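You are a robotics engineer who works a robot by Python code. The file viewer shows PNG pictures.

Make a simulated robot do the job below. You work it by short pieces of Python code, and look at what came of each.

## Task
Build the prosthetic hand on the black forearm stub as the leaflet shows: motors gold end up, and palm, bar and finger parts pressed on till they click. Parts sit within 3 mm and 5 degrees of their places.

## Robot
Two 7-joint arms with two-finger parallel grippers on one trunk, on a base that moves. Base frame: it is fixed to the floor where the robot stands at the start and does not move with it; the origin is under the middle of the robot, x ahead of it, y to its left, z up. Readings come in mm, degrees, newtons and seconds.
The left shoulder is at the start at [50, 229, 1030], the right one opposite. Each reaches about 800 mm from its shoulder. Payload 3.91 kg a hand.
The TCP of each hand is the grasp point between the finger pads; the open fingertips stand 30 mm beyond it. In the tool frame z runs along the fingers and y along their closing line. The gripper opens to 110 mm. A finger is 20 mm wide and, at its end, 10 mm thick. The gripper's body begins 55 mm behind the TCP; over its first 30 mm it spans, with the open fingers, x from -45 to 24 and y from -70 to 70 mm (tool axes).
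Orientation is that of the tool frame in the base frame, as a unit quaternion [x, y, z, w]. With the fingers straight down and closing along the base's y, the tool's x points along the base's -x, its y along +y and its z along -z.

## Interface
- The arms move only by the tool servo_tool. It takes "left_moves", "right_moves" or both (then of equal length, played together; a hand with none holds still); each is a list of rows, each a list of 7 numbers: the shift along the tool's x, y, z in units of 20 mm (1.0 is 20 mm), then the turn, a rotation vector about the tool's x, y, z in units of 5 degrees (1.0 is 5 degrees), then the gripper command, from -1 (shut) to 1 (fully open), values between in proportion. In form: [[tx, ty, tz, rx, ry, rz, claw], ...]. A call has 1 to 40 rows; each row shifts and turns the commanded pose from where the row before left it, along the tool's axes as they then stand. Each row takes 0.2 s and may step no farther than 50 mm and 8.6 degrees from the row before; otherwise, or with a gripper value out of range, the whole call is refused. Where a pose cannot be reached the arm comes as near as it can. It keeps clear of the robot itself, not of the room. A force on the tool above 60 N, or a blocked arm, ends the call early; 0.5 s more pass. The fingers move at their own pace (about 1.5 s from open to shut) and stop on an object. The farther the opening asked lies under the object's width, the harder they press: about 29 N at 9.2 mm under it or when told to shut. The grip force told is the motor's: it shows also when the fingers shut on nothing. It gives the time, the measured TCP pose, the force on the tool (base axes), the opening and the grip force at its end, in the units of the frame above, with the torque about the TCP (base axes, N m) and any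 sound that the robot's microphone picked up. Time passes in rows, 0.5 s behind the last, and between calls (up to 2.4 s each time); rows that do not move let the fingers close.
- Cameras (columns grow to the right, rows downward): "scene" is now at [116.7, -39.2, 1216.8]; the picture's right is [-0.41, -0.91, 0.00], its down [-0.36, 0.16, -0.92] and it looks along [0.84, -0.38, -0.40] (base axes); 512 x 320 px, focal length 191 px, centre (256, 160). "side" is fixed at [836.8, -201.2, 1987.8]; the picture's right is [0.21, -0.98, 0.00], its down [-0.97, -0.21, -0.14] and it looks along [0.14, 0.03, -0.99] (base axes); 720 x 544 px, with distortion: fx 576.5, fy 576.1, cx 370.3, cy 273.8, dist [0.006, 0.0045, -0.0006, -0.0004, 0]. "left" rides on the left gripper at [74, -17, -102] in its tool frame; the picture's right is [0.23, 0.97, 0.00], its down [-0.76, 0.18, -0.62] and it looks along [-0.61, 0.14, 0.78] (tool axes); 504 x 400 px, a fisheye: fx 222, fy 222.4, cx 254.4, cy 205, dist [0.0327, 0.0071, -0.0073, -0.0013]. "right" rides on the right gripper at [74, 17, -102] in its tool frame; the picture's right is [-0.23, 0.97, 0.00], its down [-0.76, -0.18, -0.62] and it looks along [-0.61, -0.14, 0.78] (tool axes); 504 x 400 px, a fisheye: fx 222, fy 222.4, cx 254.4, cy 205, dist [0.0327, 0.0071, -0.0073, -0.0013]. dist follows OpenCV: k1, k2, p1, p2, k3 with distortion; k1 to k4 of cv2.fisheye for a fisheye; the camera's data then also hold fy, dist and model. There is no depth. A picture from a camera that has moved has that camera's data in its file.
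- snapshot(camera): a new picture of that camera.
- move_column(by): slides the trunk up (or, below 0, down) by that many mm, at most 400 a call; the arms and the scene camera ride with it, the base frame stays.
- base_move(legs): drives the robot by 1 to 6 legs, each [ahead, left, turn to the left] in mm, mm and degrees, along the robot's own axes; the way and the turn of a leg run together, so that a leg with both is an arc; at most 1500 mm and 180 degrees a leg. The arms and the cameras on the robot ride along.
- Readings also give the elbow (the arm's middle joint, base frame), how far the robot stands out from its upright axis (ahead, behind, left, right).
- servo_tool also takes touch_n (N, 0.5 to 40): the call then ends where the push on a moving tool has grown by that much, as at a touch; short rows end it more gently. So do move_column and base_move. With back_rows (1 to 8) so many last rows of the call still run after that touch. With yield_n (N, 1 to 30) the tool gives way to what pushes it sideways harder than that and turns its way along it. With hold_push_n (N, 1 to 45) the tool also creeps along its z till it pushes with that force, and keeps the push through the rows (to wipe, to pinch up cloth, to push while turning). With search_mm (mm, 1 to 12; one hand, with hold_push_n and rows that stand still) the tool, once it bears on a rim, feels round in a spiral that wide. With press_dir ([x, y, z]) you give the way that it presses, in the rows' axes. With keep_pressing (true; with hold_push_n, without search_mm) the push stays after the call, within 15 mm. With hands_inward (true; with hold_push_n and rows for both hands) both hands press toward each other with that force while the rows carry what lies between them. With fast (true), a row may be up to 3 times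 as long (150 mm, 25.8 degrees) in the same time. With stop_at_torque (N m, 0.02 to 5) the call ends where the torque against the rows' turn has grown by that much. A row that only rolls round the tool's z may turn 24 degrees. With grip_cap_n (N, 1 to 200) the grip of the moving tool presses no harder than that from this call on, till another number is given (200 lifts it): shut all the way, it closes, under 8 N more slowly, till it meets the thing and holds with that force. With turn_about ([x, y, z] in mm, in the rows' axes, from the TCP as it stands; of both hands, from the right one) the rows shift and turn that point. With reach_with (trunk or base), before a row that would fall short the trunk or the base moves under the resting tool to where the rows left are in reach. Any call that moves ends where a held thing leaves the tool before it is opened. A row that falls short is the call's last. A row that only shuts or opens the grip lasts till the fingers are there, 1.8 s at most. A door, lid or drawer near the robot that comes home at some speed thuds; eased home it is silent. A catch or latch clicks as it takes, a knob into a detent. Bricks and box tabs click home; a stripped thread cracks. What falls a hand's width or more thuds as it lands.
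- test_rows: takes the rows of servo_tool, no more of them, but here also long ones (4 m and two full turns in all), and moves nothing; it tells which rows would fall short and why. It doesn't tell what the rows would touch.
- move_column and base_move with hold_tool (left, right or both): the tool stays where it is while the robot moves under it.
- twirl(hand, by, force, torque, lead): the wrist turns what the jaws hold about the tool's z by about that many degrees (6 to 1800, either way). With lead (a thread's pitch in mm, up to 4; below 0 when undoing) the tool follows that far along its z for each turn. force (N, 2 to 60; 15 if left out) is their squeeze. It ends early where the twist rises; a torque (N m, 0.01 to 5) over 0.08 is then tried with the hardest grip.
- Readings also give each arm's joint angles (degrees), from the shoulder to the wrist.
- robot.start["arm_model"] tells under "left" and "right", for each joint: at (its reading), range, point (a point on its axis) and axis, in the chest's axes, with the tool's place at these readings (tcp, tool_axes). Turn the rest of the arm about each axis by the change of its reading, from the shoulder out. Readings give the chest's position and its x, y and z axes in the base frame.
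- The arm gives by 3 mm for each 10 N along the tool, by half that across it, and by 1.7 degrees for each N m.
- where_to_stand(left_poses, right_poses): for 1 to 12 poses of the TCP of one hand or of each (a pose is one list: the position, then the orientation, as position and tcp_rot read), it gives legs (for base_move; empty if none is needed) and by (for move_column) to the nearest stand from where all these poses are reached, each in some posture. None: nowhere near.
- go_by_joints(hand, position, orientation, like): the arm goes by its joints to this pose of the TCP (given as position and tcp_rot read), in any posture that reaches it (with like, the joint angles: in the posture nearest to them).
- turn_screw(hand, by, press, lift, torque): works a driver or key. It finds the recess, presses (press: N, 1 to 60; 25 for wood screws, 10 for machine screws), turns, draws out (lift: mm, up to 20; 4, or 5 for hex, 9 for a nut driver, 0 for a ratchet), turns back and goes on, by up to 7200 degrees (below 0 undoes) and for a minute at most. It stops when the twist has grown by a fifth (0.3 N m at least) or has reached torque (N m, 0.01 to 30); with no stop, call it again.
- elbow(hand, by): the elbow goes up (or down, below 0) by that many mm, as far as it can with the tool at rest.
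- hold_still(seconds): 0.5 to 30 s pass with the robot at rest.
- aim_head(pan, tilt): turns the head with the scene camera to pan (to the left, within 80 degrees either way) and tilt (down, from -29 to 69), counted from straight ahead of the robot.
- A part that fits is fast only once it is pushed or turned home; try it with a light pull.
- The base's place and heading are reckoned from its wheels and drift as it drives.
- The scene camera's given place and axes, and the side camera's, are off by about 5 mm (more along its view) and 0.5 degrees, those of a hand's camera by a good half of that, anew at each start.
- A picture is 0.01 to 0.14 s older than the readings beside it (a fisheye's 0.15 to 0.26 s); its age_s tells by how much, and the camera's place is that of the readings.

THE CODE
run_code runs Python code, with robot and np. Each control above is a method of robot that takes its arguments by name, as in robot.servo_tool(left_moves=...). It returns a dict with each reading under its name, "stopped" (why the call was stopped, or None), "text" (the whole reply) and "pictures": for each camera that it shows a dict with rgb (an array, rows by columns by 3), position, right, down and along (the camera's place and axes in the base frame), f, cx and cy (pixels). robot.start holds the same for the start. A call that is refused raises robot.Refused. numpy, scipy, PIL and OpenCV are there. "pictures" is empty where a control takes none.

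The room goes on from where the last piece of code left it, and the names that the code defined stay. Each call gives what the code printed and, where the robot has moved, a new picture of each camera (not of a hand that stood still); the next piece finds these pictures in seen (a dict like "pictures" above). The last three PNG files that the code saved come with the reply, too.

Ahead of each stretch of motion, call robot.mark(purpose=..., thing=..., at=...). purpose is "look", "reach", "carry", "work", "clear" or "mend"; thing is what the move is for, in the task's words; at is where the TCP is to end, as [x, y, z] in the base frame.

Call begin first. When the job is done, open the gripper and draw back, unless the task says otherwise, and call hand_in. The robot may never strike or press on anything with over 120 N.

Request:
begin()

```text
The code runs in /workdir/runs/start0.
time: 0.0
left_position: [415.5, -23.2, 1086.4]
left_tcp_rot: [0.0, 1.0, 0.0, 0.0]
left_contact_force: [1.0, 0.4, -0.3]
left_ft_torque: [-0.03, 0.0, -0.03]
left_width: 110.1
left_gripper_force: 0.1
left_joint angles: [110.3, 4.7, -70.0, 75.1, 105.7, -115.2, 77.6]
left_elbow: [337.9, 238.1, 1144.7]
right_position: [351.2, -303.2, 1035.5]
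right_tcp_rot: [-0.001, 1.0, 0.0, 0.0]
right_contact_force: [0.1, 0.3, -1.0]
right_ft_torque: [0.0, -0.01, 0.04]
right_width: 110.0
right_gripper_force: 0.1
right_joint angles: [-9.8, 127.4, 29.2, 114.0, 130.0, -88.3, 36.4]
right_elbow: [102.5, -470.3, 1220.1]
trunk travel left (down, up): [-250.0, 253.0]
robot x, y, heading: [-3.0, -0.9, -0.1]
stands out: [461.0, 295.0, 303.0, 544.0]
chest position: [-0.0, -1.0, 1029.7]
chest axes: [[1.0, 0.0, 0.0], [0.0, 1.0, 0.0], [0.0, 0.0, 1.0]]
head pan, tilt: [-24.2, 23.5]
at 0 s; pictures: scene, right, left, side
```

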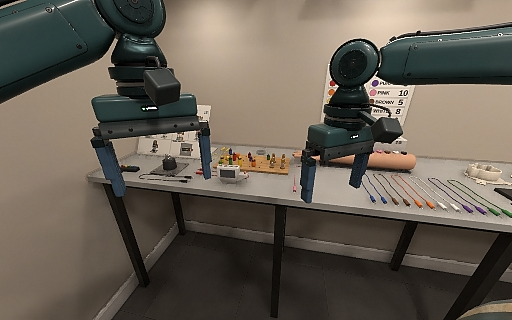

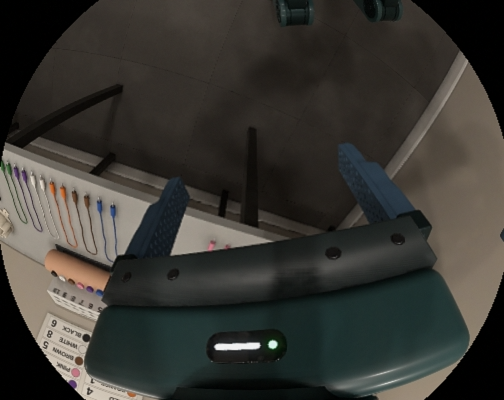

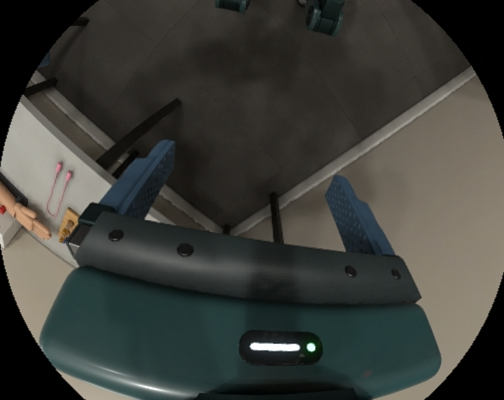

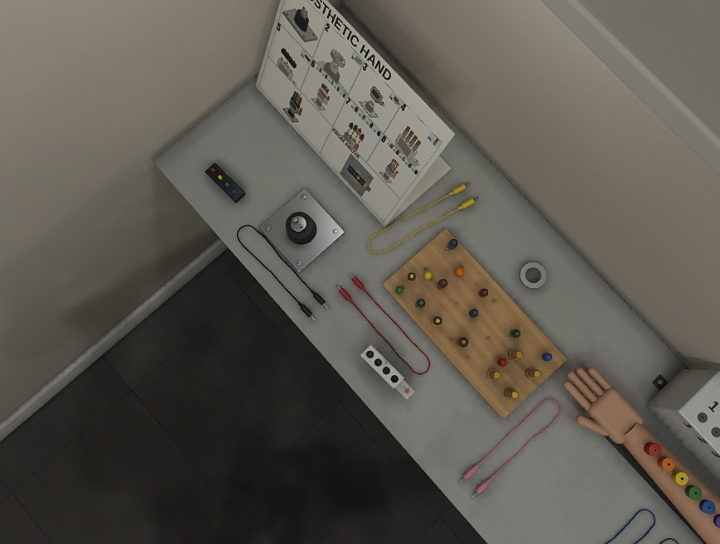

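```python
import cv2, json
from PIL import Image
print(robot.start.keys())
for k,v in robot.start['pictures'].items():
    print(k,{a:(b if a!='rgb' else b.shape) for a,b in v.items()})
print(robot.start['arm_model'])
def crop(pic,box,s,name):
    im=Image.fromarray(pic['rgb'] if isinstance(pic,dict) else pic).crop(box)
    im=im.resize((int(im.width*s),int(im.height*s)),Image.LANCZOS); im.save(name); return im
S=robot.start['pictures']['side']
crop(S,(240,0,470,235),5,'a.png')
crop(S,(340,210,590,430),5,'b.png')
crop(S,(180,140,380,330),5,'c.png')
```

```text
dict_keys(['stopped', 'text', 'time', 'left_position', 'left_tcp_rot', 'left_contact_force', 'left_ft_torque', 'left_width', 'left_gripper_force', 'left_joint angles', 'left_elbow', 'right_position', 'right_tcp_rot', 'right_contact_force', 'right_ft_torque', 'right_width', 'right_gripper_force', 'right_joint angles', 'right_elbow', 'trunk travel left (down, up)', 'robot x, y, heading', 'stands out', 'chest position', 'chest axes', 'head pan, tilt', 'pictures', 'arm_model'])
scene {'position': array([ 116.7,  -39.2, 1216.8]), 'right': array([-0.4096, -0.9123,  0.    ]), 'down': array([-0.3644,  0.1636, -0.9168]), 'along': array([ 0.8363, -0.3755, -0.3995]), 'f': 191.4, 'cx': 256.0, 'cy': 160.0, 'age_s': 0.029, 'rgb': (320, 512, 3)}
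right {'position': array([ 277.4, -284.6, 1136.1]), 'right': array([ 2.271e-01,  9.739e-01, -5.000e-04]), 'down': array([ 0.7619, -0.1774,  0.6229]), 'along': array([ 0.6066, -0.1419, -0.7822]), 'f': 222.0, 'cx': 254.4, 'cy': 205.0, 'fy': 222.4, 'dist': array([ 0.0327,  0.0071, -0.0073, -0.0013]), 'model': 'fisheye', 'age_s': 0.246, 'rgb': (400, 504, 3)}
left {'position': array([ 342.6,  -41.4, 1187.3]), 'right': array([-0.227 ,  0.9739,  0.    ]), 'down': array([0.7611, 0.1774, 0.6239]), 'along': array([ 0.6076,  0.1416, -0.7815]), 'f': 222.0, 'cx': 254.4, 'cy': 205.0, 'fy': 222.4, 'dist': array([ 0.0327,  0.0071, -0.0073, -0.0013]), 'model': 'fisheye', 'age_s': 0.164, 'rgb': (400, 504, 3)}
side {'position': array([ 836.8, -201.2, 1987.8]), 'right': array([ 0.215 , -0.9766,  0.    ]), 'down': array([-0.9668, -0.2128, -0.1411]), 'along': array([ 0.1378,  0.0303, -0.99  ]), 'f': 576.5, 'cx': 370.3, 'cy': 273.8, 'fy': 576.1, 'dist': array([ 0.006 ,  0.0045, -0.0006, -0.0004,  0.    ]), 'model': 'radial', 'age_s': 0.03, 'rgb': (544, 720, 3)}
{'left': {'at': [110.34, 4.69, -70.01, 75.11, 105.73, -115.17, 77.55], 'range': [[-66.0, 170.0], [-23.0, 147.0], [-147.0, 147.0], [2.0, 144.0], [-164.0, 164.0], [-115.0, 115.0], [-172.0, 172.0]], 'point': [[50.0, 164.6, 0.0], [50.0, 229.0, 0.0], [136.9, 236.6, 32.2], [338.8, 235.6, 114.3], [375.8, 157.2, 160.0], [415.6, -23.2, 246.6], [415.6, -23.2, 191.6]], 'axis': [[0.0, -1.0, 0.0], [-0.3475, 0.0, 0.9377], [-0.9345, -0.0818, -0.3464], [0.3528, -0.3407, -0.8714], [-0.195, 0.8841, -0.4247], [-0.9765, -0.2155, -0.0001], [0.0, -0.0007, 1.0]], 'slides': [False, False, False, False, False, False, False], 'tcp': [415.6, -23.1, 56.6], 'tool_axes': [[-1.0, 0.0001, 0.0], [0.0001, 1.0, 0.0007], [0.0, 0.0007, -1.0]]}, 'right': {'at': [-9.76, 127.4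, 29.22, 113.97, 129.97, -88.33, 36.43], 'range': [[-66.0, 170.0], [-23.0, 147.0], [-147.0, 147.0], [2.0, 144.0], [-164.0, 164.0], [-115.0, 115.0], [-172.0, 172.0]], 'point': [[50.0, -164.6, 0.0], [50.0, -229.0, 0.0], [59.6, -302.9, 55.7], [100.4, -469.3, 190.2], [187.0, -424.5, 200.3], [351.1, -303.3, 194.4], [351.1, -303.3, 139.4]], 'axis': [[0.0, -1.0, 0.0], [-0.9855, 0.0, 0.1695], [0.1029, -0.7944, 0.5986], [-0.3636, 0.5301, 0.766], [0.8042, 0.5937, -0.0291], [0.5939, -0.8045, 0.0], [0.0, 0.0, -1.0]], 'slides': [False, False, False, False, False, False, False], 'tcp': [351.1, -303.4, 4.4], 'tool_axes': [[-1.0, -0.0001, 0.0], [-0.0001, 1.0, 0.0], [0.0, 0.0, -1.0]]}}
at 0 s; pictures: a.png, b.png, c.png
```

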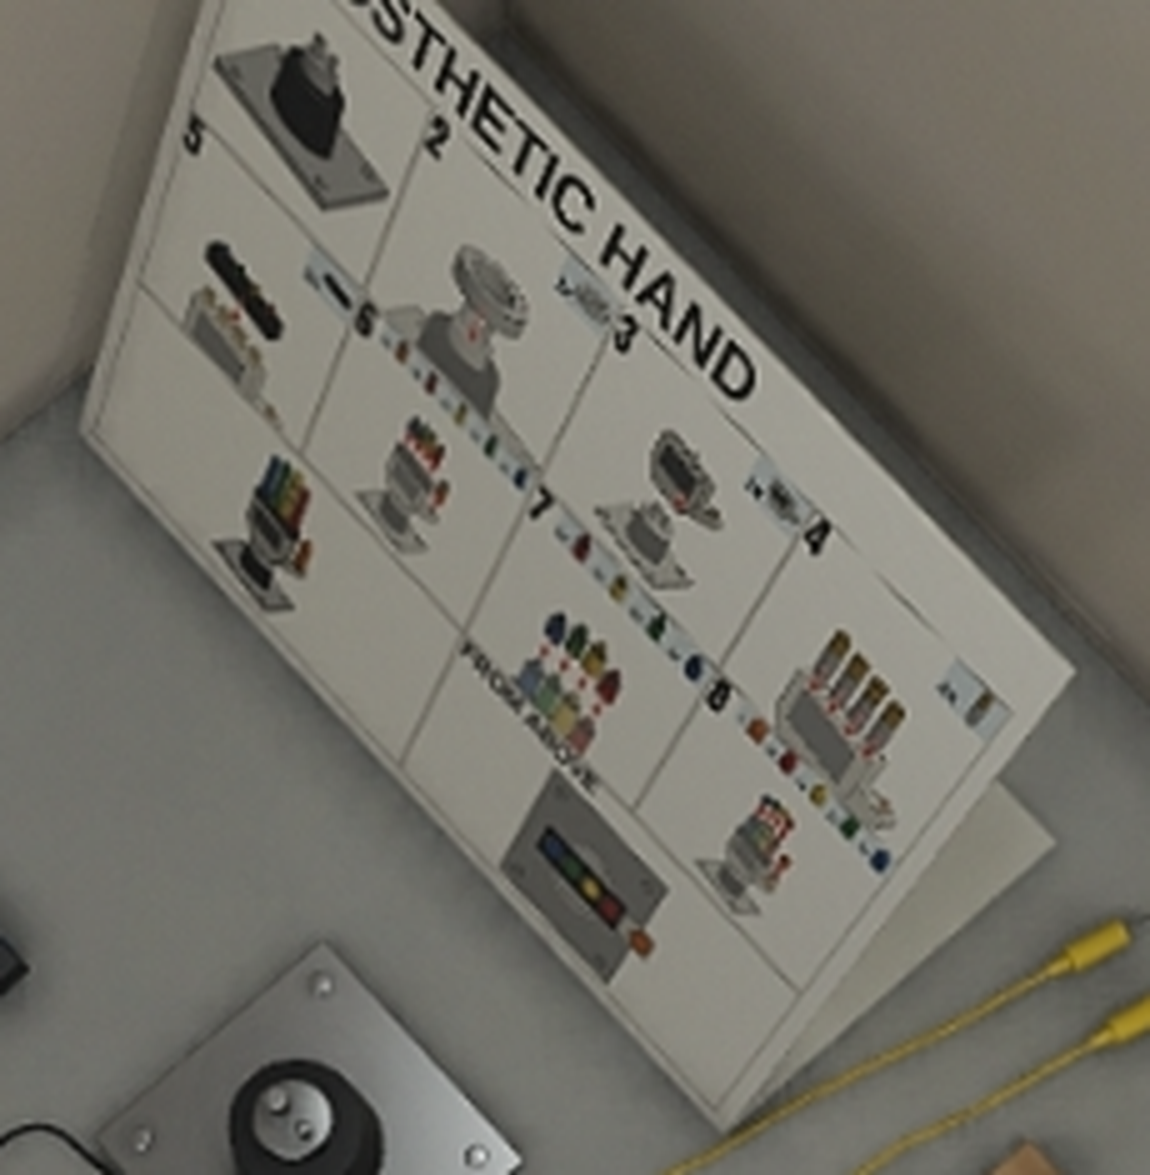

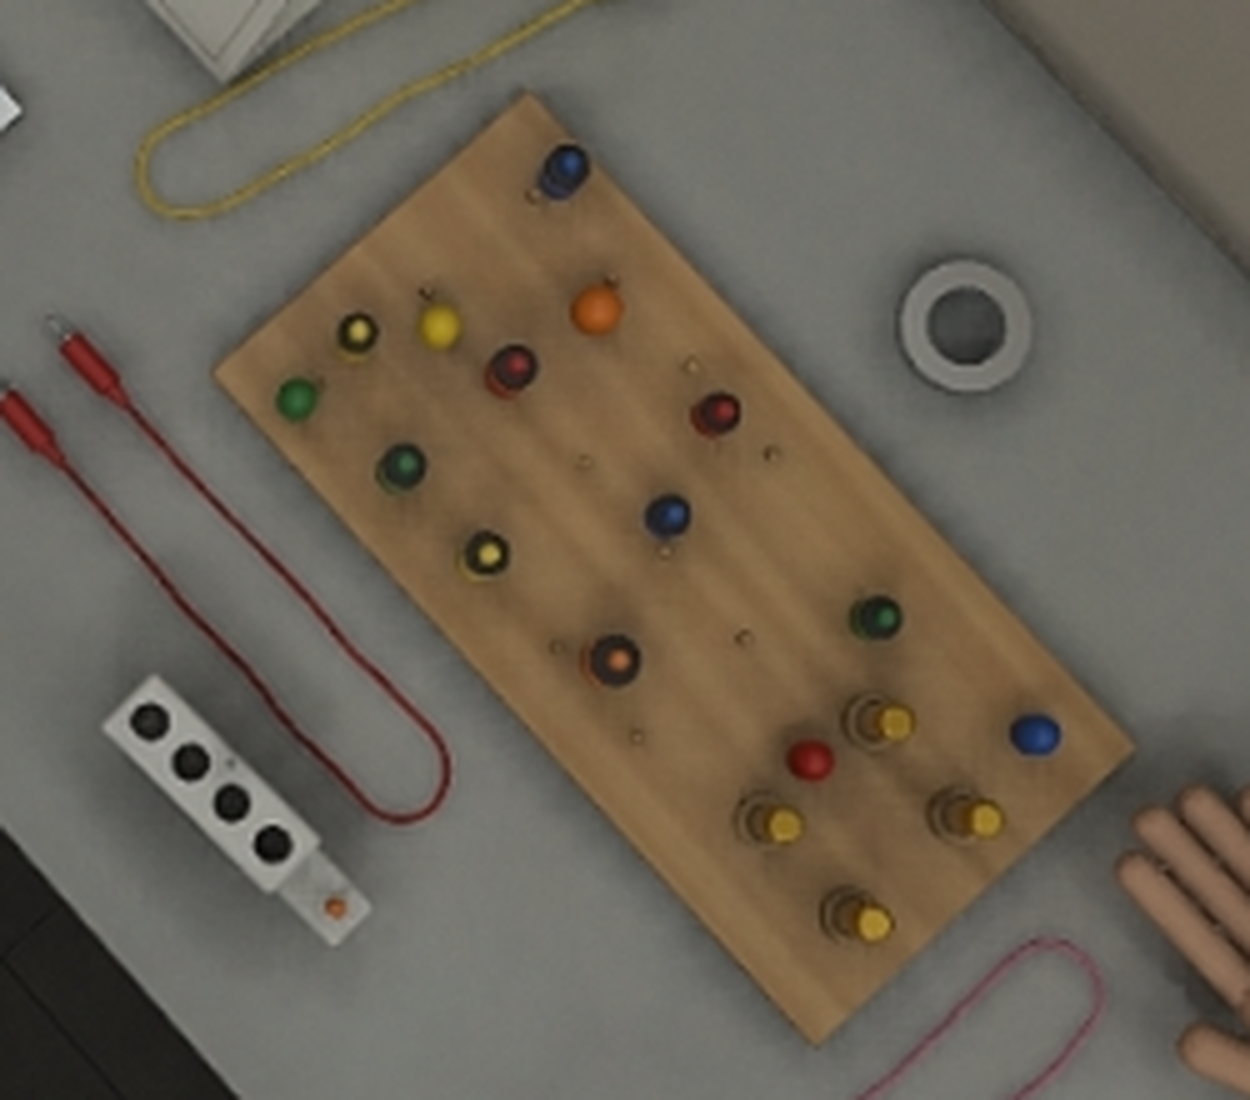

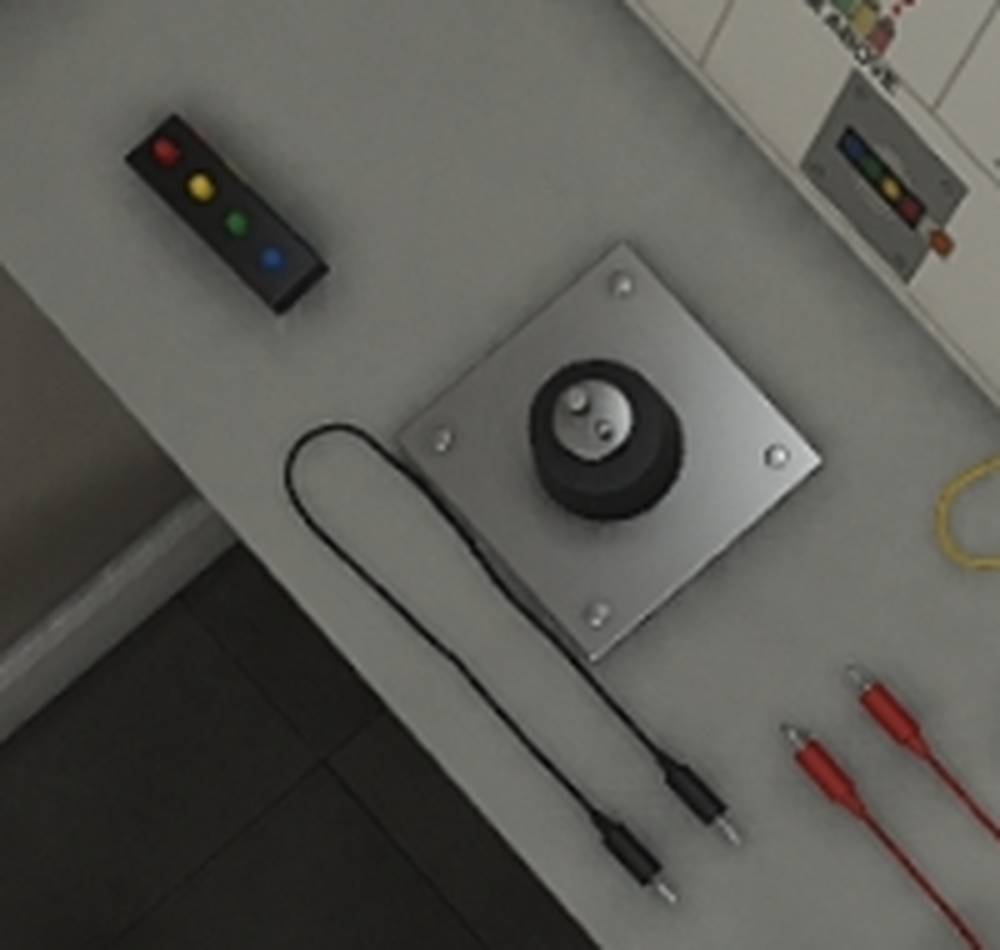

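```python
from scipy.spatial.transform import Rotation as Rot
np.set_printoptions(precision=2,suppress=True,linewidth=160)
def camR(p): return np.array([p['right'],p['down'],p['along']],float)
def Kof(p): return np.array([[p['f'],0,p['cx']],[0,p.get('fy',p['f']),p['cy']],[0,0,1.]])
def ray(p,uv):
    uv=np.array(uv,float).reshape(-1,1,2); K=Kof(p); m=p.get('model')
    if m=='fisheye': n=cv2.fisheye.undistortPoints(uv,K,np.array(p['dist'],float))
    elif m=='radial': n=cv2.undistortPoints(uv,K,np.array(p['dist'],float))
    else: n=cv2.undistortPoints(uv,K,None)
    n=n.reshape(-1,2); d=np.c_[n,np.ones(len(n))]@camR(p)
    return d/np.linalg.norm(d,axis=1)[:,None]
def proj(p,X):
    X=np.array(X,float).reshape(-1,3); c=(X-p['position'])@camR(p).T; K=Kof(p); m=p.get('model')
    if m=='fisheye':
        r=np.hypot(c[:,0],c[:,1]); th=np.arctan2(r,c[:,2]); k=p['dist']
        td=th*(1+k[0]*th**2+k[1]*th**4+k[2]*th**6+k[3]*th**8); s=td/np.maximum(r,1e-9)
        return np.c_[K[0,0]*c[:,0]*s+K[0,2],K[1,1]*c[:,1]*s+K[1,2]]
    x=c[:,0]/c[:,2]; y=c[:,1]/c[:,2]
    if m=='radial':
        k1,k2,p1,p2,k3=p['dist']; r2=x*x+y*y; f=1+k1*r2+k2*r2**2+k3*r2**3
        x,y=x*f+2*p1*x*y+p2*(r2+2*x*x), y*f+p1*(r2+2*y*y)+2*p2*x*y
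    return np.c_[K[0,0]*x+K[0,2],K[1,1]*y+K[1,2]]
def atz(p,uv,z):
    d=ray(p,uv); t=(z-p['position'][2])/d[:,2]; return p['position']+d*t[:,None]
def tri(obs):
    A=np.zeros((3,3)); b=np.zeros(3); L=[]
    for p,uv in obs:
        d=ray(p,uv)[0]; M=np.eye(3)-np.outer(d,d); A+=M; b+=M@p['position']; L.append((M,p['position']))
    X=np.linalg.solve(A,b); return X,[float(np.linalg.norm(M@(X-o)).round(2)) for M,o in L]
C=robot.start['pictures']['scene']
crop(C,(80,90,330,220),5,'a.png')
print(robot.snapshot(camera='side')['pictures']['side']['rgb'].astype(float).std(), )
s2=robot.snapshot(camera='side')['pictures']['side']
print(np.abs(s2['rgb'].astype(float)-S['rgb']).mean())
```

```text
36.074637606012196
0.7996587350217865
at 0 s; pictures: a.png
```

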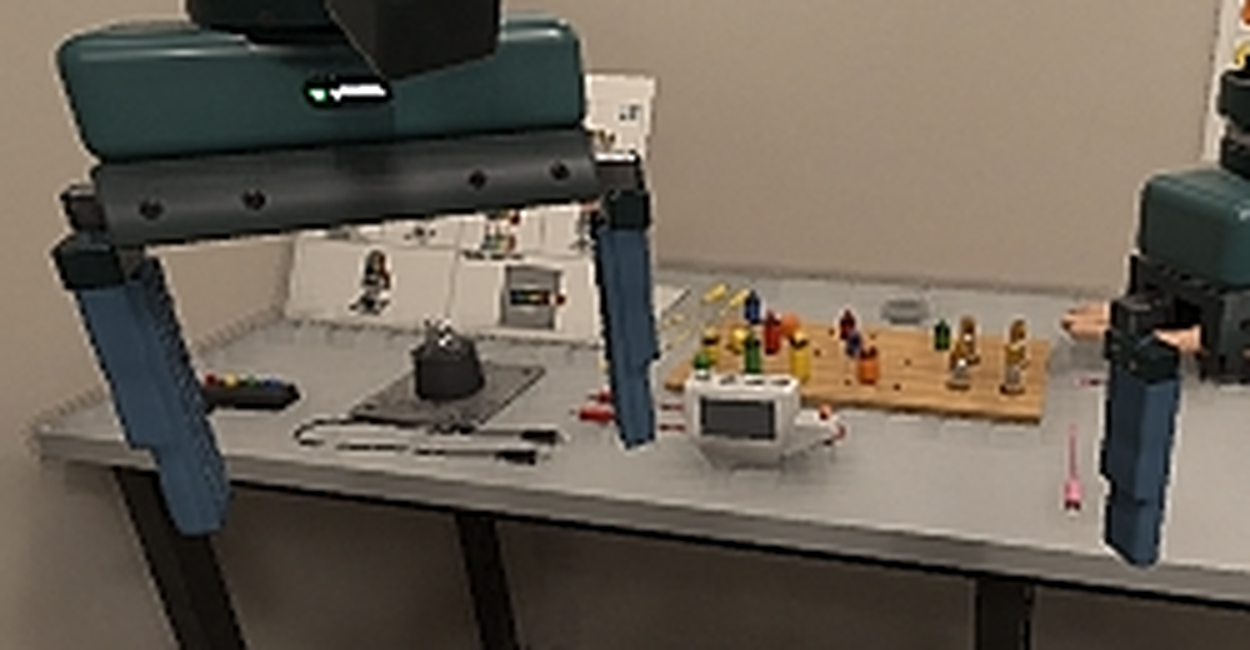

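```python
print(tri([(S,(153,158)),(C,(86.4,175.6))]))
print(tri([(S,(503,419)),(C,(288,173))]))
print(tri([(S,(180+822/5,140+460/5)),(C,(80+545/5,90+368/5))]))
print(tri([(S,(180+398/5,140+438/5)),(C,(80+350/5,90+413/5))]))
print('ring',tri([(S,(340+966/5,210+325/5)),(C,(80+905/5,90+305/5))]))
print('thumb peg',tri([(S,(340+336/5,210+907/5)),(C,(80+825/5,90+412/5))]))
print('leaf TR',tri([(S,(240+1075/5,672/5)),(C,(80+655/5,90+78/5))]))
print('leaf BL',tri([(S,(240+80/5,428/5)),(C,(80+283/5,90+318/5))]))
def avg(cam,n=12):
    ps=[robot.snapshot(camera=cam)['pictures'][cam] for i in range(n)]
    p=dict(ps[-1]); p['rgb']=np.mean([q['rgb'].astype(float) for q in ps],0).round().astype(np.uint8); return p
S2=avg('side')
print(np.abs(S2['rgb'].astype(float)-S['rgb']).mean())
```

```text
(array([1146.63,  348.95,  797.8 ]), [4.88, 4.88])
(array([ 770.32, -489.43,  810.8 ]), [3.79, 3.79])
(array([1076.12,  -92.31,  805.68]), [0.78, 0.78])
(array([1047.19,   84.67,  804.61]), [2.0, 2.0])
ring (array([1068.59, -495.65,  814.27]), [3.01, 3.01])
thumb peg (array([ 785.13, -287.25,  850.12]), [1.62, 1.62])
leaf TR (array([1224.51, -260.78, 1068.28]), [0.27, 0.27])
leaf BL (array([1351.92,  168.91,  803.53]), [2.46, 2.46])
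0.5937882965686274
at 0 s; pictures: none, as the robot has not moved
```

```python
BL=atz(S,(256,85.6),801)[0]; BR=atz(S,(384.4,227),801)[0]
ex=(BR-BL); W=np.linalg.norm(ex); ex/=W
# TR: on ray, with (TR-BR).ex=0
d=ray(S,(455,134.4))[0]; t=((BR-S['position'])@ex)/(d@ex); TR=S['position']+t*d
print(BL,BR,TR,W,np.linalg.norm(TR-BR),np.degrees(np.arctan2(ex[1],ex[0])))
TR=np.array([1224.51,-260.78,1068.28]); 
def rect(p,O,ex,ey,w,h,s,name=None,interp=cv2.INTER_CUBIC):
    u,v=np.meshgrid(np.arange(int(w*s))/s,np.arange(int(h*s))/s)
    X=O+u[...,None]*ex+v[...,None]*ey
    uv=proj(p,X.reshape(-1,3)).reshape(*u.shape,2).astype(np.float32)
    im=cv2.remap(p['rgb'],uv[...,0]-0.5,uv[...,1]-0.5,interp)
    if name: Image.fromarray(im).save(name)
    return im
up=TR-BR; up-=ex*(up@ex); H=np.linalg.norm(up); up/=H
im=rect(S2,BL+up*H,ex,-up,W,H,3.5)
im=np.clip(im.astype(float)*1.5,0,255).astype(np.uint8); Image.fromarray(im).save('a.png')
print(H,up)
```

```text
[1352.91  167.13  801.  ] [1105.54 -172.46  801.  ] [1226.93 -260.89 1062.67] 420.1316274208895 301.70914152978105 -126.07164710927309
305.59909485420354 [ 0.39 -0.29  0.87]
at 0 s; pictures: a.png
```

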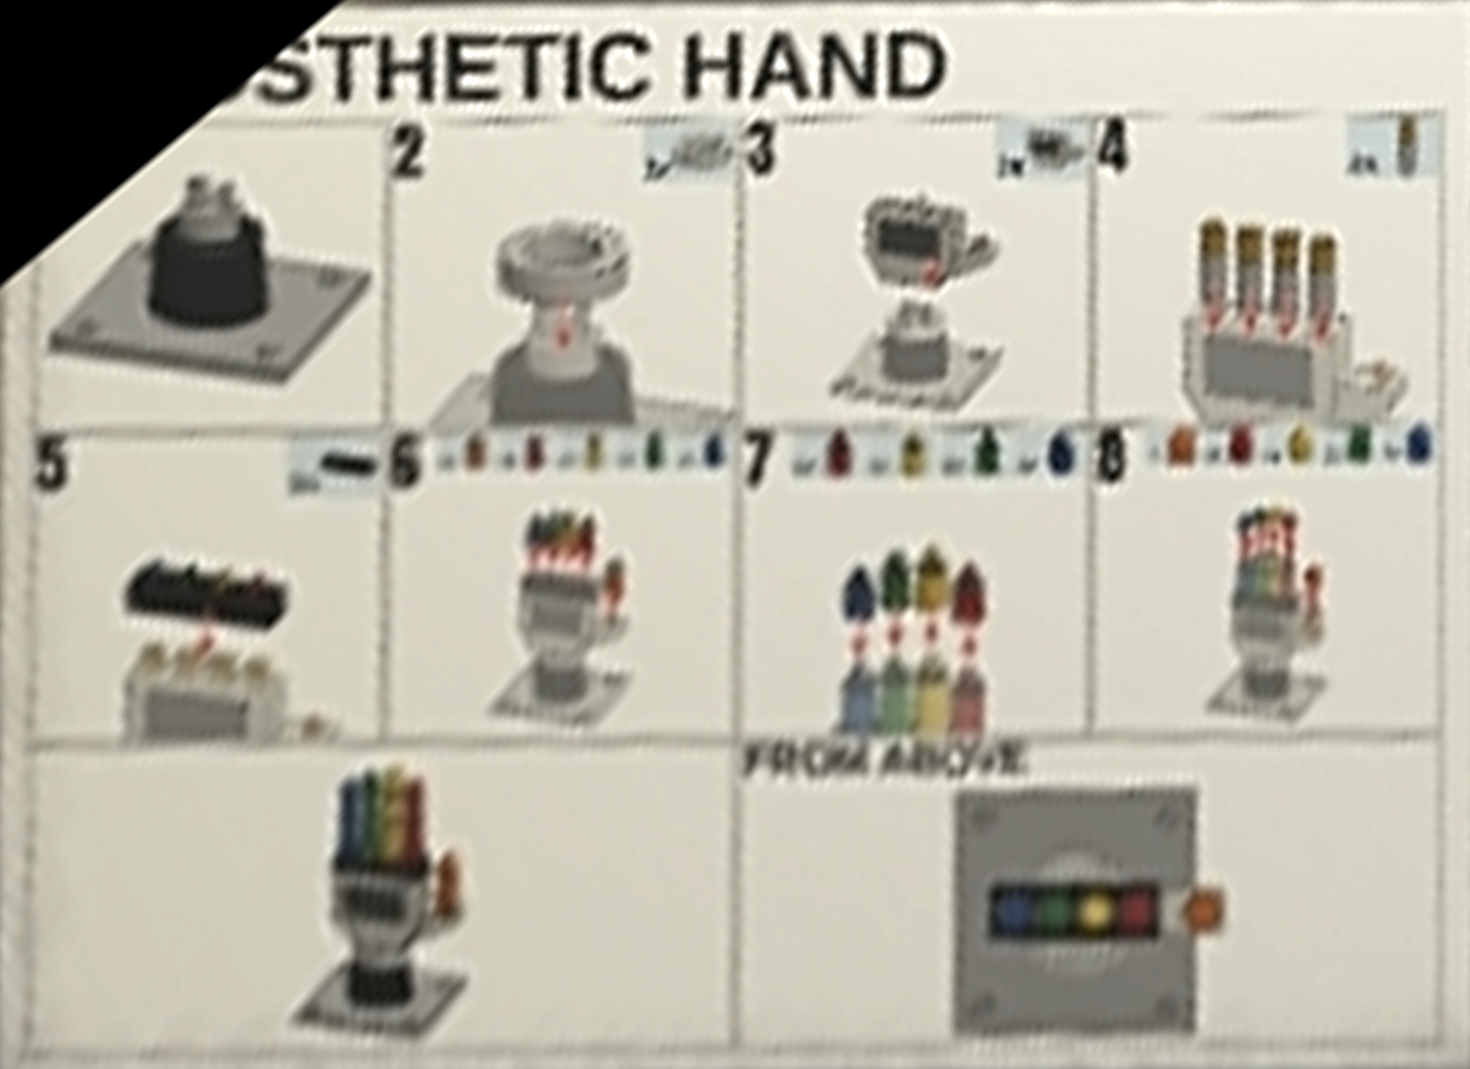

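```python
E1=atz(S,(153,158),800)[0]; E2=atz(S,(487,543),800)[0]
print(E1,E2,np.degrees(np.arctan2(*(E2-E1)[1::-1])))
TH=np.radians(np.degrees(np.arctan2(*(E2-E1)[1::-1]))+90)
A=np.array([np.cos(TH),np.sin(TH),0]); Lf=np.array([-np.sin(TH),np.cos(TH),0]); print(np.degrees(TH))
def T(X): X=np.array(X,float); return np.stack([X@A,X@Lf,X[...,2]],-1)
def B(t): t=np.array(t,float); return t[...,0:1]*A+t[...,1:2]*Lf+t[...,2:3]*np.array([0,0,1.])
print(T(E1),T(E2))
O=B([1300,1000,800]); im=rect(S2,O,-Lf,-A,1100,650,1.4)
im=np.clip(im*1.4,0,255).astype(np.uint8).copy()
for y in range(1000,-101,-100):
    cv2.line(im,(int((1000-y)*1.4),0),(int((1000-y)*1.4),10),(255,0,0),1); cv2.putText(im,str(y),(int((1000-y)*1.4),22),0,0.45,(255,0,0))
for x in range(1300,649,-100):
    cv2.line(im,(0,int((1300-x)*1.4)),(10,int((1300-x)*1.4)),(255,0,0),1); cv2.putText(im,str(x),(12,int((1300-x)*1.4)),0,0.45,(255,0,0))
Image.fromarray(im).save('a.png')
```

```text
[1146.57  342.69  800.  ] [ 532.94 -501.14  800.  ] -126.0243139826809
-36.024313982680894
[725.76 951.48 800.  ] [725.76 -91.87 800.  ]
at 0 s; pictures: a.png
```

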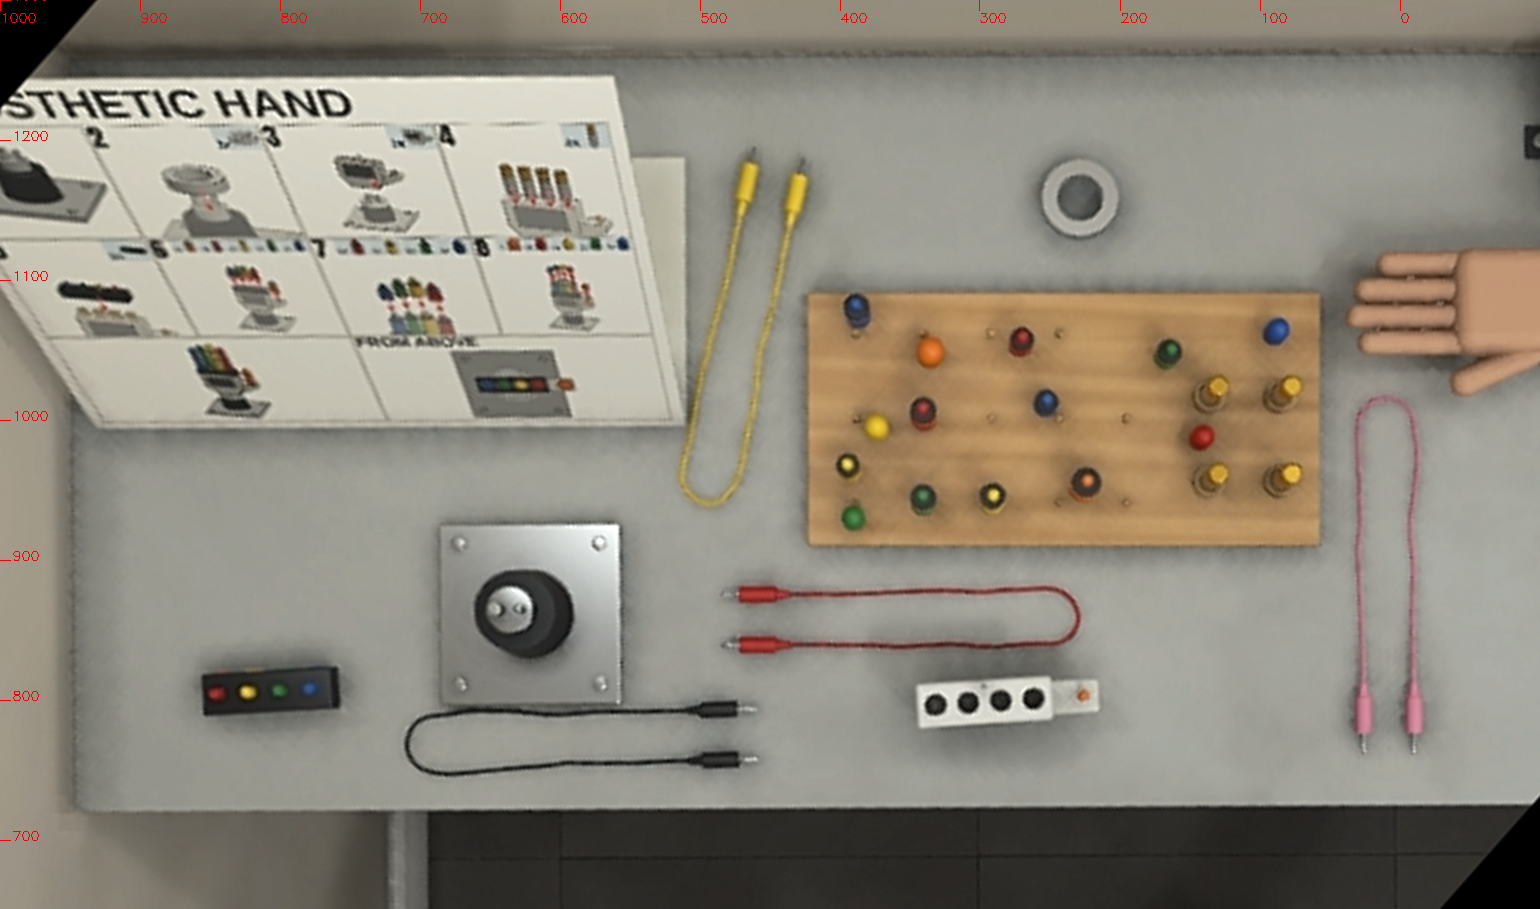

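```python
for uv in [(143,286),(274,316),(182,234),(395,270),(100,319),(185,231)]: print(uv,T(atz(C,uv,0)[0]))
R0=robot.start['pictures']['right']; L0=robot.start['pictures']['left']
for uv in [(295,24),(280,22),(312,22),(383,20)]: print('R',uv,atz(R0,uv,50)[0])
for uv in [(232,9),(325,33)]: print('L',uv,atz(L0,uv,50)[0])
print(tri([(R0,(296,24)),(L0,(232,10))]),tri([(R0,(383,21)),(L0,(325,33))]))
crop(R0,(220,0,460,80),5,'a.png'); crop(L0,(180,0,420,80),5,'b.png')
def Rtool(yaw,tilt=0):
    # yaw: direction of tool x in table frame (deg), fingers down
    c,s=np.cos(np.radians(yaw)),np.sin(np.radians(yaw)); x=c*A+s*Lf; z=np.array([0,0,-1.]); y=np.cross(z,x)
    return Rot.from_matrix(np.c_[x,y,z])*Rot.from_euler('y',tilt,degrees=True)
def pose(t,yaw,tilt=0): return list(map(float,B(t)))+list(map(float,Rtool(yaw,tilt).as_quat()))
rp=[pose([1155,228,835],180),pose([861,620,880],180),pose([861,620,1080],90),pose([1062,90,850],90),pose([798,295,870],90),pose([1062,388,850],90)]
lp=[pose([807,807,835],90),pose([861,620,950],-90)]
print(robot.where_to_stand(left_poses=lp,right_poses=rp))
```

```text
(143, 286) [746.64 900.68   0.  ]
(274, 316) [751.86  68.     0.  ]
(182, 234) [1193.42  900.13    0.  ]
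(395, 270) [1196.62 -711.42    0.  ]
(100, 319) [542.02 998.71   0.  ]
(185, 231) [1229.7   893.78    0.  ]
R (295, 24) [178.19 -80.07  50.  ]
R (280, 22) [ 158.44 -143.39   50.  ]
R (312, 22) [178.57  -2.43  50.  ]
R (383, 20) [180.8  354.98  50.  ]
L (232, 9) [ 154.17 -188.68   50.  ]
L (325, 33) [150.91 253.04  50.  ]
(array([ 212.5 , -142.72,  395.66]), [2.35, 2.35]) (array([208.4 , 169.92, 366.09]), [4.29, 4.29])
{'stopped': None, 'text': 'legs: [[675.0, 150.0, 0.0]]\nby: 200.0', 'legs': [[675.0, 150.0, 0.0]], 'by': 200.0, 'pictures': {}}
at 0 s; pictures: scene, side, a.png, b.png
```

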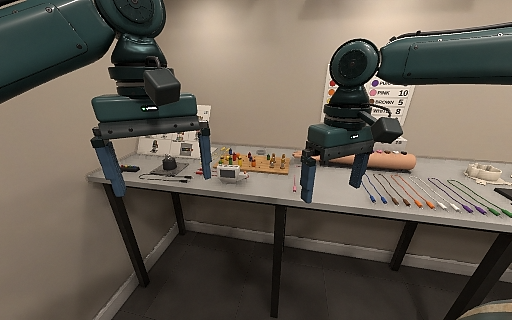

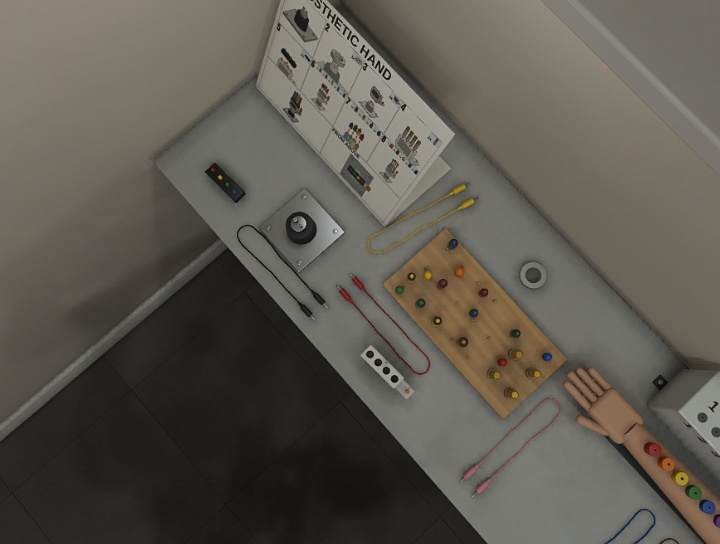

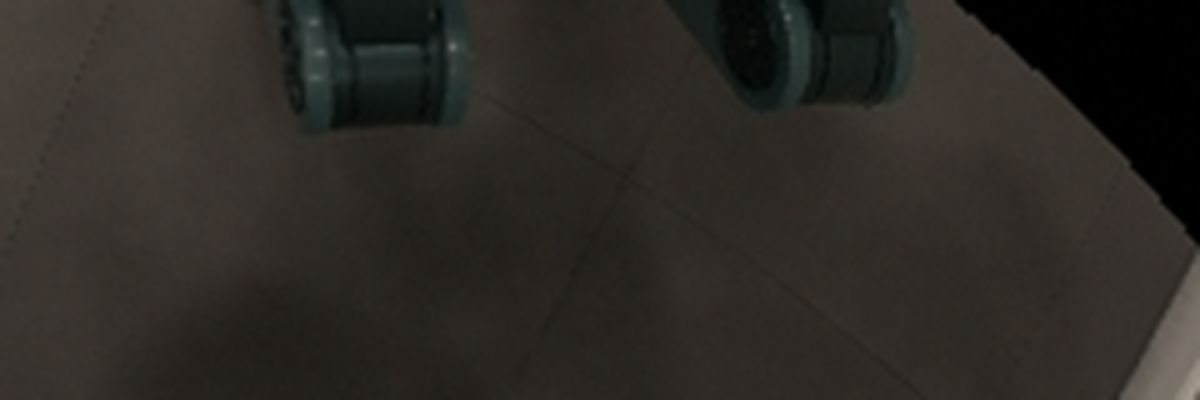

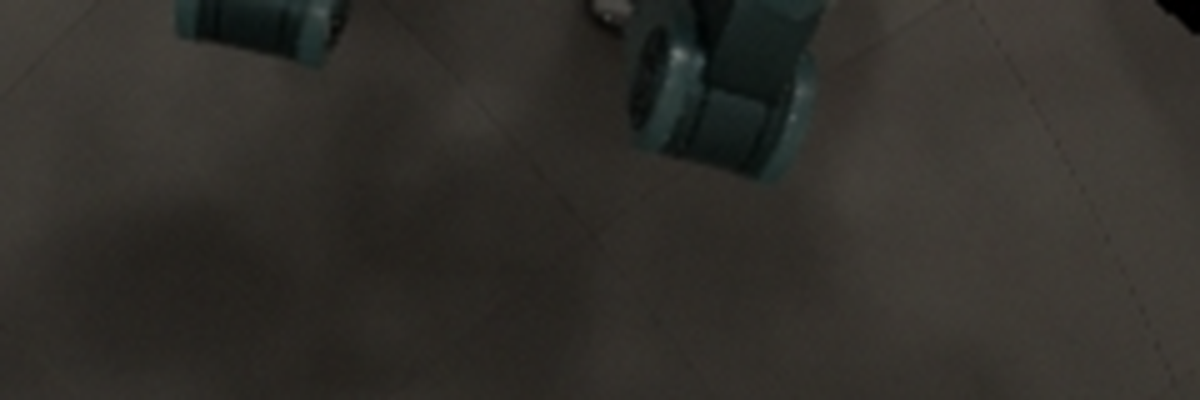

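```python
from scipy.optimize import least_squares
AM=robot.start['arm_model']
def fk(h,q):
    m=AM[h]; R=np.eye(3); t=np.zeros(3); pts=[]
    for i in range(7):
        a=np.array(m['axis'][i]); a=a/np.linalg.norm(a); p=np.array(m['point'][i])
        pts.append(R@p+t)
        Ri=Rot.from_rotvec(a*np.radians(q[i]-m['at'][i])).as_matrix()
        t=R@(p-Ri@p)+t; R=R@Ri
    return R@np.array(m['tcp'])+t, R@np.array(m['tool_axes']).T, pts
for h in ('left','right'):
    q=np.array(AM[h]['at']);
    for e in (2,10,20,30,45,60,90,120,144):
        q[3]=e; p,R,pts=fk(h,q); print(h,e,np.linalg.norm(pts[5]-pts[1]).round(),end='; ')
    print()
def ik(h,p,R,q0,w=0.002):
    lo,hi=np.array(AM[h]['range']).T; mid=(lo+hi)/2
    def f(q):
        pp,RR,_=fk(h,q); return np.r_[pp-p,200*Rot.from_matrix(RR@R.T).as_rotvec(),3*((q-mid)/(hi-lo)*2)**4]
    r=least_squares(f,np.clip(q0,lo+1,hi-1),bounds=(lo,hi),max_nfev=60); return r.x,np.linalg.norm(r.fun[:6])
def test(stand,hd,zc,lst):
    Rb=Rot.from_euler('z',np.degrees(TH)+hd,degrees=True).as_matrix(); o=B([stand[0],stand[1],zc])
    for h,t,yaw,tilt in lst:
        q0=[40,70,-40,80,90,-70,0] if h=='left' else [40,70,40,80,90,-70,36]
        q0=AM[h]['at']
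        q,e=ik(h,Rb.T@(B(t)-o),Rb.T@Rtool(yaw,tilt).as_matrix(),np.array(q0,float))
        el=T(Rb@fk(h,q)[2][3]+o)
        print(h,t,yaw,q.round(),round(e,1),'elbow',el.round())
lst=[('right',[1155,228,835],180,0),('right',[861,620,880],180,0),('right',[861,620,900],90,0),('right',[861,620,1080],90,0),('right',[861,620,1080],270,0),('right',[1062,90,850],90,0),('right',[1062,90,850],270,0),('right',[798,295,870],90,0),('right',[1075,388,850],90,0),('right',[807,807,835],90,0),('left',[807,807,835],90,0),('left',[861,620,950],-90,0)]
test((540,480),0,1180,lst); print(); test((520,500),15,1200,lst)
```

```text
left 2 611.0; left 10 611.0; left 20 608.0; left 30 600.0; left 45 579.0; left 60 548.0; left 90 460.0; left 120 340.0; left 144 227.0; 
right 2 611.0; right 10 611.0; right 20 608.0; right 30 600.0; right 45 579.0; right 60 548.0; right 90 460.0; right 120 340.0; right 144 227.0; 
right [1155, 228, 835] 180 [-66. 147.  28.  85. 121. -33.  29.] 102.6 elbow [ 839.   90. 1272.]
right [861, 620, 880] 180 [-66. 147.  56. 132.  88. -33.  95.] 215.6 elbow [ 840.   96. 1279.]
right [861, 620, 900] 90 [-66. 147.  58. 129. 100. -35. 172.] 208.7 elbow [ 840.   96. 1280.]
right [861, 620, 1080] 90 [-66. 147.  81. 124. 113. -54. 172.] 167.1 elbow [ 839.   99. 1287.]
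right [861, 620, 1080] 270 [-66. 147.  83. 127. 108. -54.   2.] 165.4 elbow [ 838.   99. 1288.]
right [1062, 90, 850] 90 [-66. 147.  12.  78. 142. -38.  95.] 16.8 elbow [ 837.   86. 1269.]
right [1062, 90, 850] 270 [-66. 147.  11.  78. 142. -38. -85.] 16.7 elbow [ 837.   86. 1269.]
right [798, 295, 870] 90 [-66. 136.  34. 137.  80. -48. 172.] 29.8 elbow [ 807.   43. 1258.]
right [1075, 388, 850] 90 [-66. 147.  40. 103. 103. -35. 148.] 118.3 elbow [ 840.   93. 1275.]
right [807, 807, 835] 90 [-66. 147.  57. 133. 102. -23. 172.] 387.6 elbow [ 840.   96. 1279.]
left [807, 807, 835] 90 [ 31.  84. -66. 132.  62. -69. -38.] 0.0 elbow [ 624. 1015. 1141.]
left [861, 620, 950] -90 [  60.   43.  -67.  131.   74. -105.  172.] 0.3 elbow [ 802.  905. 1066.]

right [1155, 228, 835] 180 [-66. 147.   5.  78. 149. -30.  11.] 52.7 elbow [ 909.  194. 1288.]
right [861, 620, 880] 180 [-66. 147.  48. 127.  88. -36. 103.] 142.9 elbow [ 910.  205. 1297.]
right [861, 620, 900] 90 [-66. 147.  49. 121. 106. -37. 172.] 138.4 elbow [ 910.  206. 1297.]
right [861, 620, 1080] 90 [-66. 147.  76. 115. 116. -65. 172.] 95.5 elbow [ 908.  209. 1306.]
right [861, 620, 1080] 270 [-66. 147.  79. 121. 107. -66.  10.] 84.4 elbow [ 907.  209. 1307.]
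right [1062, 90, 850] 90 [ 43.  73. -58.  76.  81. -74. 106.] 0.0 elbow [ 781.   31. 1128.]
right [1062, 90, 850] 270 [ 41.  73. -56.  76.  80. -74. -74.] 0.0 elbow [ 780.   31. 1126.]
right [798, 295, 870] 90 [-66. 100.  24. 144.  58. -61. 172.] 17.7 elbow [ 767.   14. 1208.]
right [1075, 388, 850] 90 [-66. 147.  25.  95. 114. -34. 145.] 45.8 elbow [ 910.  200. 1291.]
right [807, 807, 835] 90 [-66. 147.  50. 125. 108. -23. 172.] 314.2 elbow [ 910.  206. 1297.]
left [807, 807, 835] 90 [ 60.  56. -90. 117.  63. -76. -41.] 0.0 elbow [ 604. 1014. 1105.]
left [861, 620, 950] -90 [ 85.  22. -96. 112.  83. -84. 166.] 0.1 elbow [ 768.  904. 1172.]
at 0 s; pictures: none, as the robot has not moved
```

```python
def test(stand,hd,zc,lst):
    Rb=Rot.from_euler('z',np.degrees(TH)+hd,degrees=True).as_matrix(); o=B([stand[0],stand[1],zc])
    for h,t,yaw,tilt in lst:
        best=None
        for q0 in ([50,60,-60,80,80,-70,90],[50,60,-60,80,80,-70,-90]):
            q,e=ik(h,Rb.T@(B(t)-o),Rb.T@Rtool(yaw,tilt).as_matrix(),np.array(q0,float))
            if best is None or e<best[1]-0.05: best=(q,e)
        q,e=best
        el=T(Rb@fk(h,q)[2][3]+o)
        print(h,t,yaw,q.round(),round(e,1),'elbow',el.round())
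test((540,480),0,1180,lst); print(); test((520,480),15,1200,lst)
```

```text
right [1155, 228, 835] 180 [ 73.  22. -84.  40.  80. -77.  19.] 0.0 elbow [ 872.  153. 1094.]
right [861, 620, 880] 180 [ 77. -10. -98.  87.  77. -84.  98.] 0.0 elbow [ 884.  323. 1108.]
right [861, 620, 900] 90 [  84.  -10. -101.   88.   84.  -80. -171.] 0.1 elbow [ 889.  326. 1145.]
right [861, 620, 1080] 90 [ 134.  -14. -113.   88.  139.  -66.  172.] 0.1 elbow [ 809.  345. 1379.]
right [861, 620, 1080] 270 [112.  -9. -93.  88. 112. -84.   6.] 0.0 elbow [ 871.  320. 1292.]
right [1062, 90, 850] 90 [ 70.  53. -85.  72.  82. -76. 109.] 0.0 elbow [ 781.   15. 1114.]
right [1062, 90, 850] 270 [ 71.  53. -86.  72.  82. -76. -71.] 0.0 elbow [ 781.   15. 1115.]
right [798, 295, 870] 90 [  34.   54.  -62.  140.   55. -100.  165.] 0.1 elbow [ 707.   11. 1021.]
right [1075, 388, 850] 90 [ 73.  19. -88.  70.  76. -81. 142.] 0.0 elbow [ 876.  169. 1091.]
right [807, 807, 835] 90 [  56.  -23.  -93.   73.   54.  -75. -172.] 85.1 elbow [ 819.  390. 1023.]
left [807, 807, 835] 90 [ 31.  84. -66. 132.  62. -69. -38.] 0.0 elbow [ 624. 1015. 1141.]
left [861, 620, 950] -90 [  60.   43.  -67.  131.   74. -105.  172.] 0.3 elbow [ 802.  905. 1066.]

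right [1155, 228, 835] 180 [ 66.  46. -81.  56.  81. -74.  25.] 0.0 elbow [ 886.  124. 1111.]
right [861, 620, 880] 180 [  77.    7. -100.   96.   76.  -80.  106.] 0.0 elbow [ 924.  332. 1128.]
right [861, 620, 900] 90 [  86.    6. -106.   97.   84.  -75. -162.] 0.1 elbow [ 929.  339. 1172.]
right [861, 620, 1080] 90 [ 140.   -5. -128.   99.  146.  -55.  172.] 0.1 elbow [ 815.  368. 1428.]
right [861, 620, 1080] 270 [110.   8. -98.  99. 109. -82.  14.] 0.0 elbow [ 915.  326. 1303.]
right [1062, 90, 850] 90 [ 53.  73. -72.  79.  83. -71. 110.] 0.0 elbow [ 789.   13. 1141.]
right [1062, 90, 850] 270 [ 54.  73. -73.  79.  84. -71. -70.] 0.0 elbow [ 790.   13. 1142.]
right [798, 295, 870] 90 [ -10.   57.  -22.  144.   46. -100.  159.] 3.9 elbow [ 682.   22. 1023.]
right [1075, 388, 850] 90 [ 62.  39. -76.  81.  70. -82. 146.] 0.0 elbow [ 892.  154. 1087.]
right [807, 807, 835] 90 [  62.  -23.  -92.   57.   62.  -78. -172.] 29.4 elbow [ 827.  470. 1068.]
left [807, 807, 835] 90 [ 59.  59. -88. 116.  64. -76. -45.] 0.0 elbow [ 591.  999. 1108.]
left [861, 620, 950] -90 [ 85.  25. -96. 113.  83. -84. 163.] 0.1 elbow [ 757.  900. 1174.]
at 0 s; pictures: none, as the robot has not moved
```

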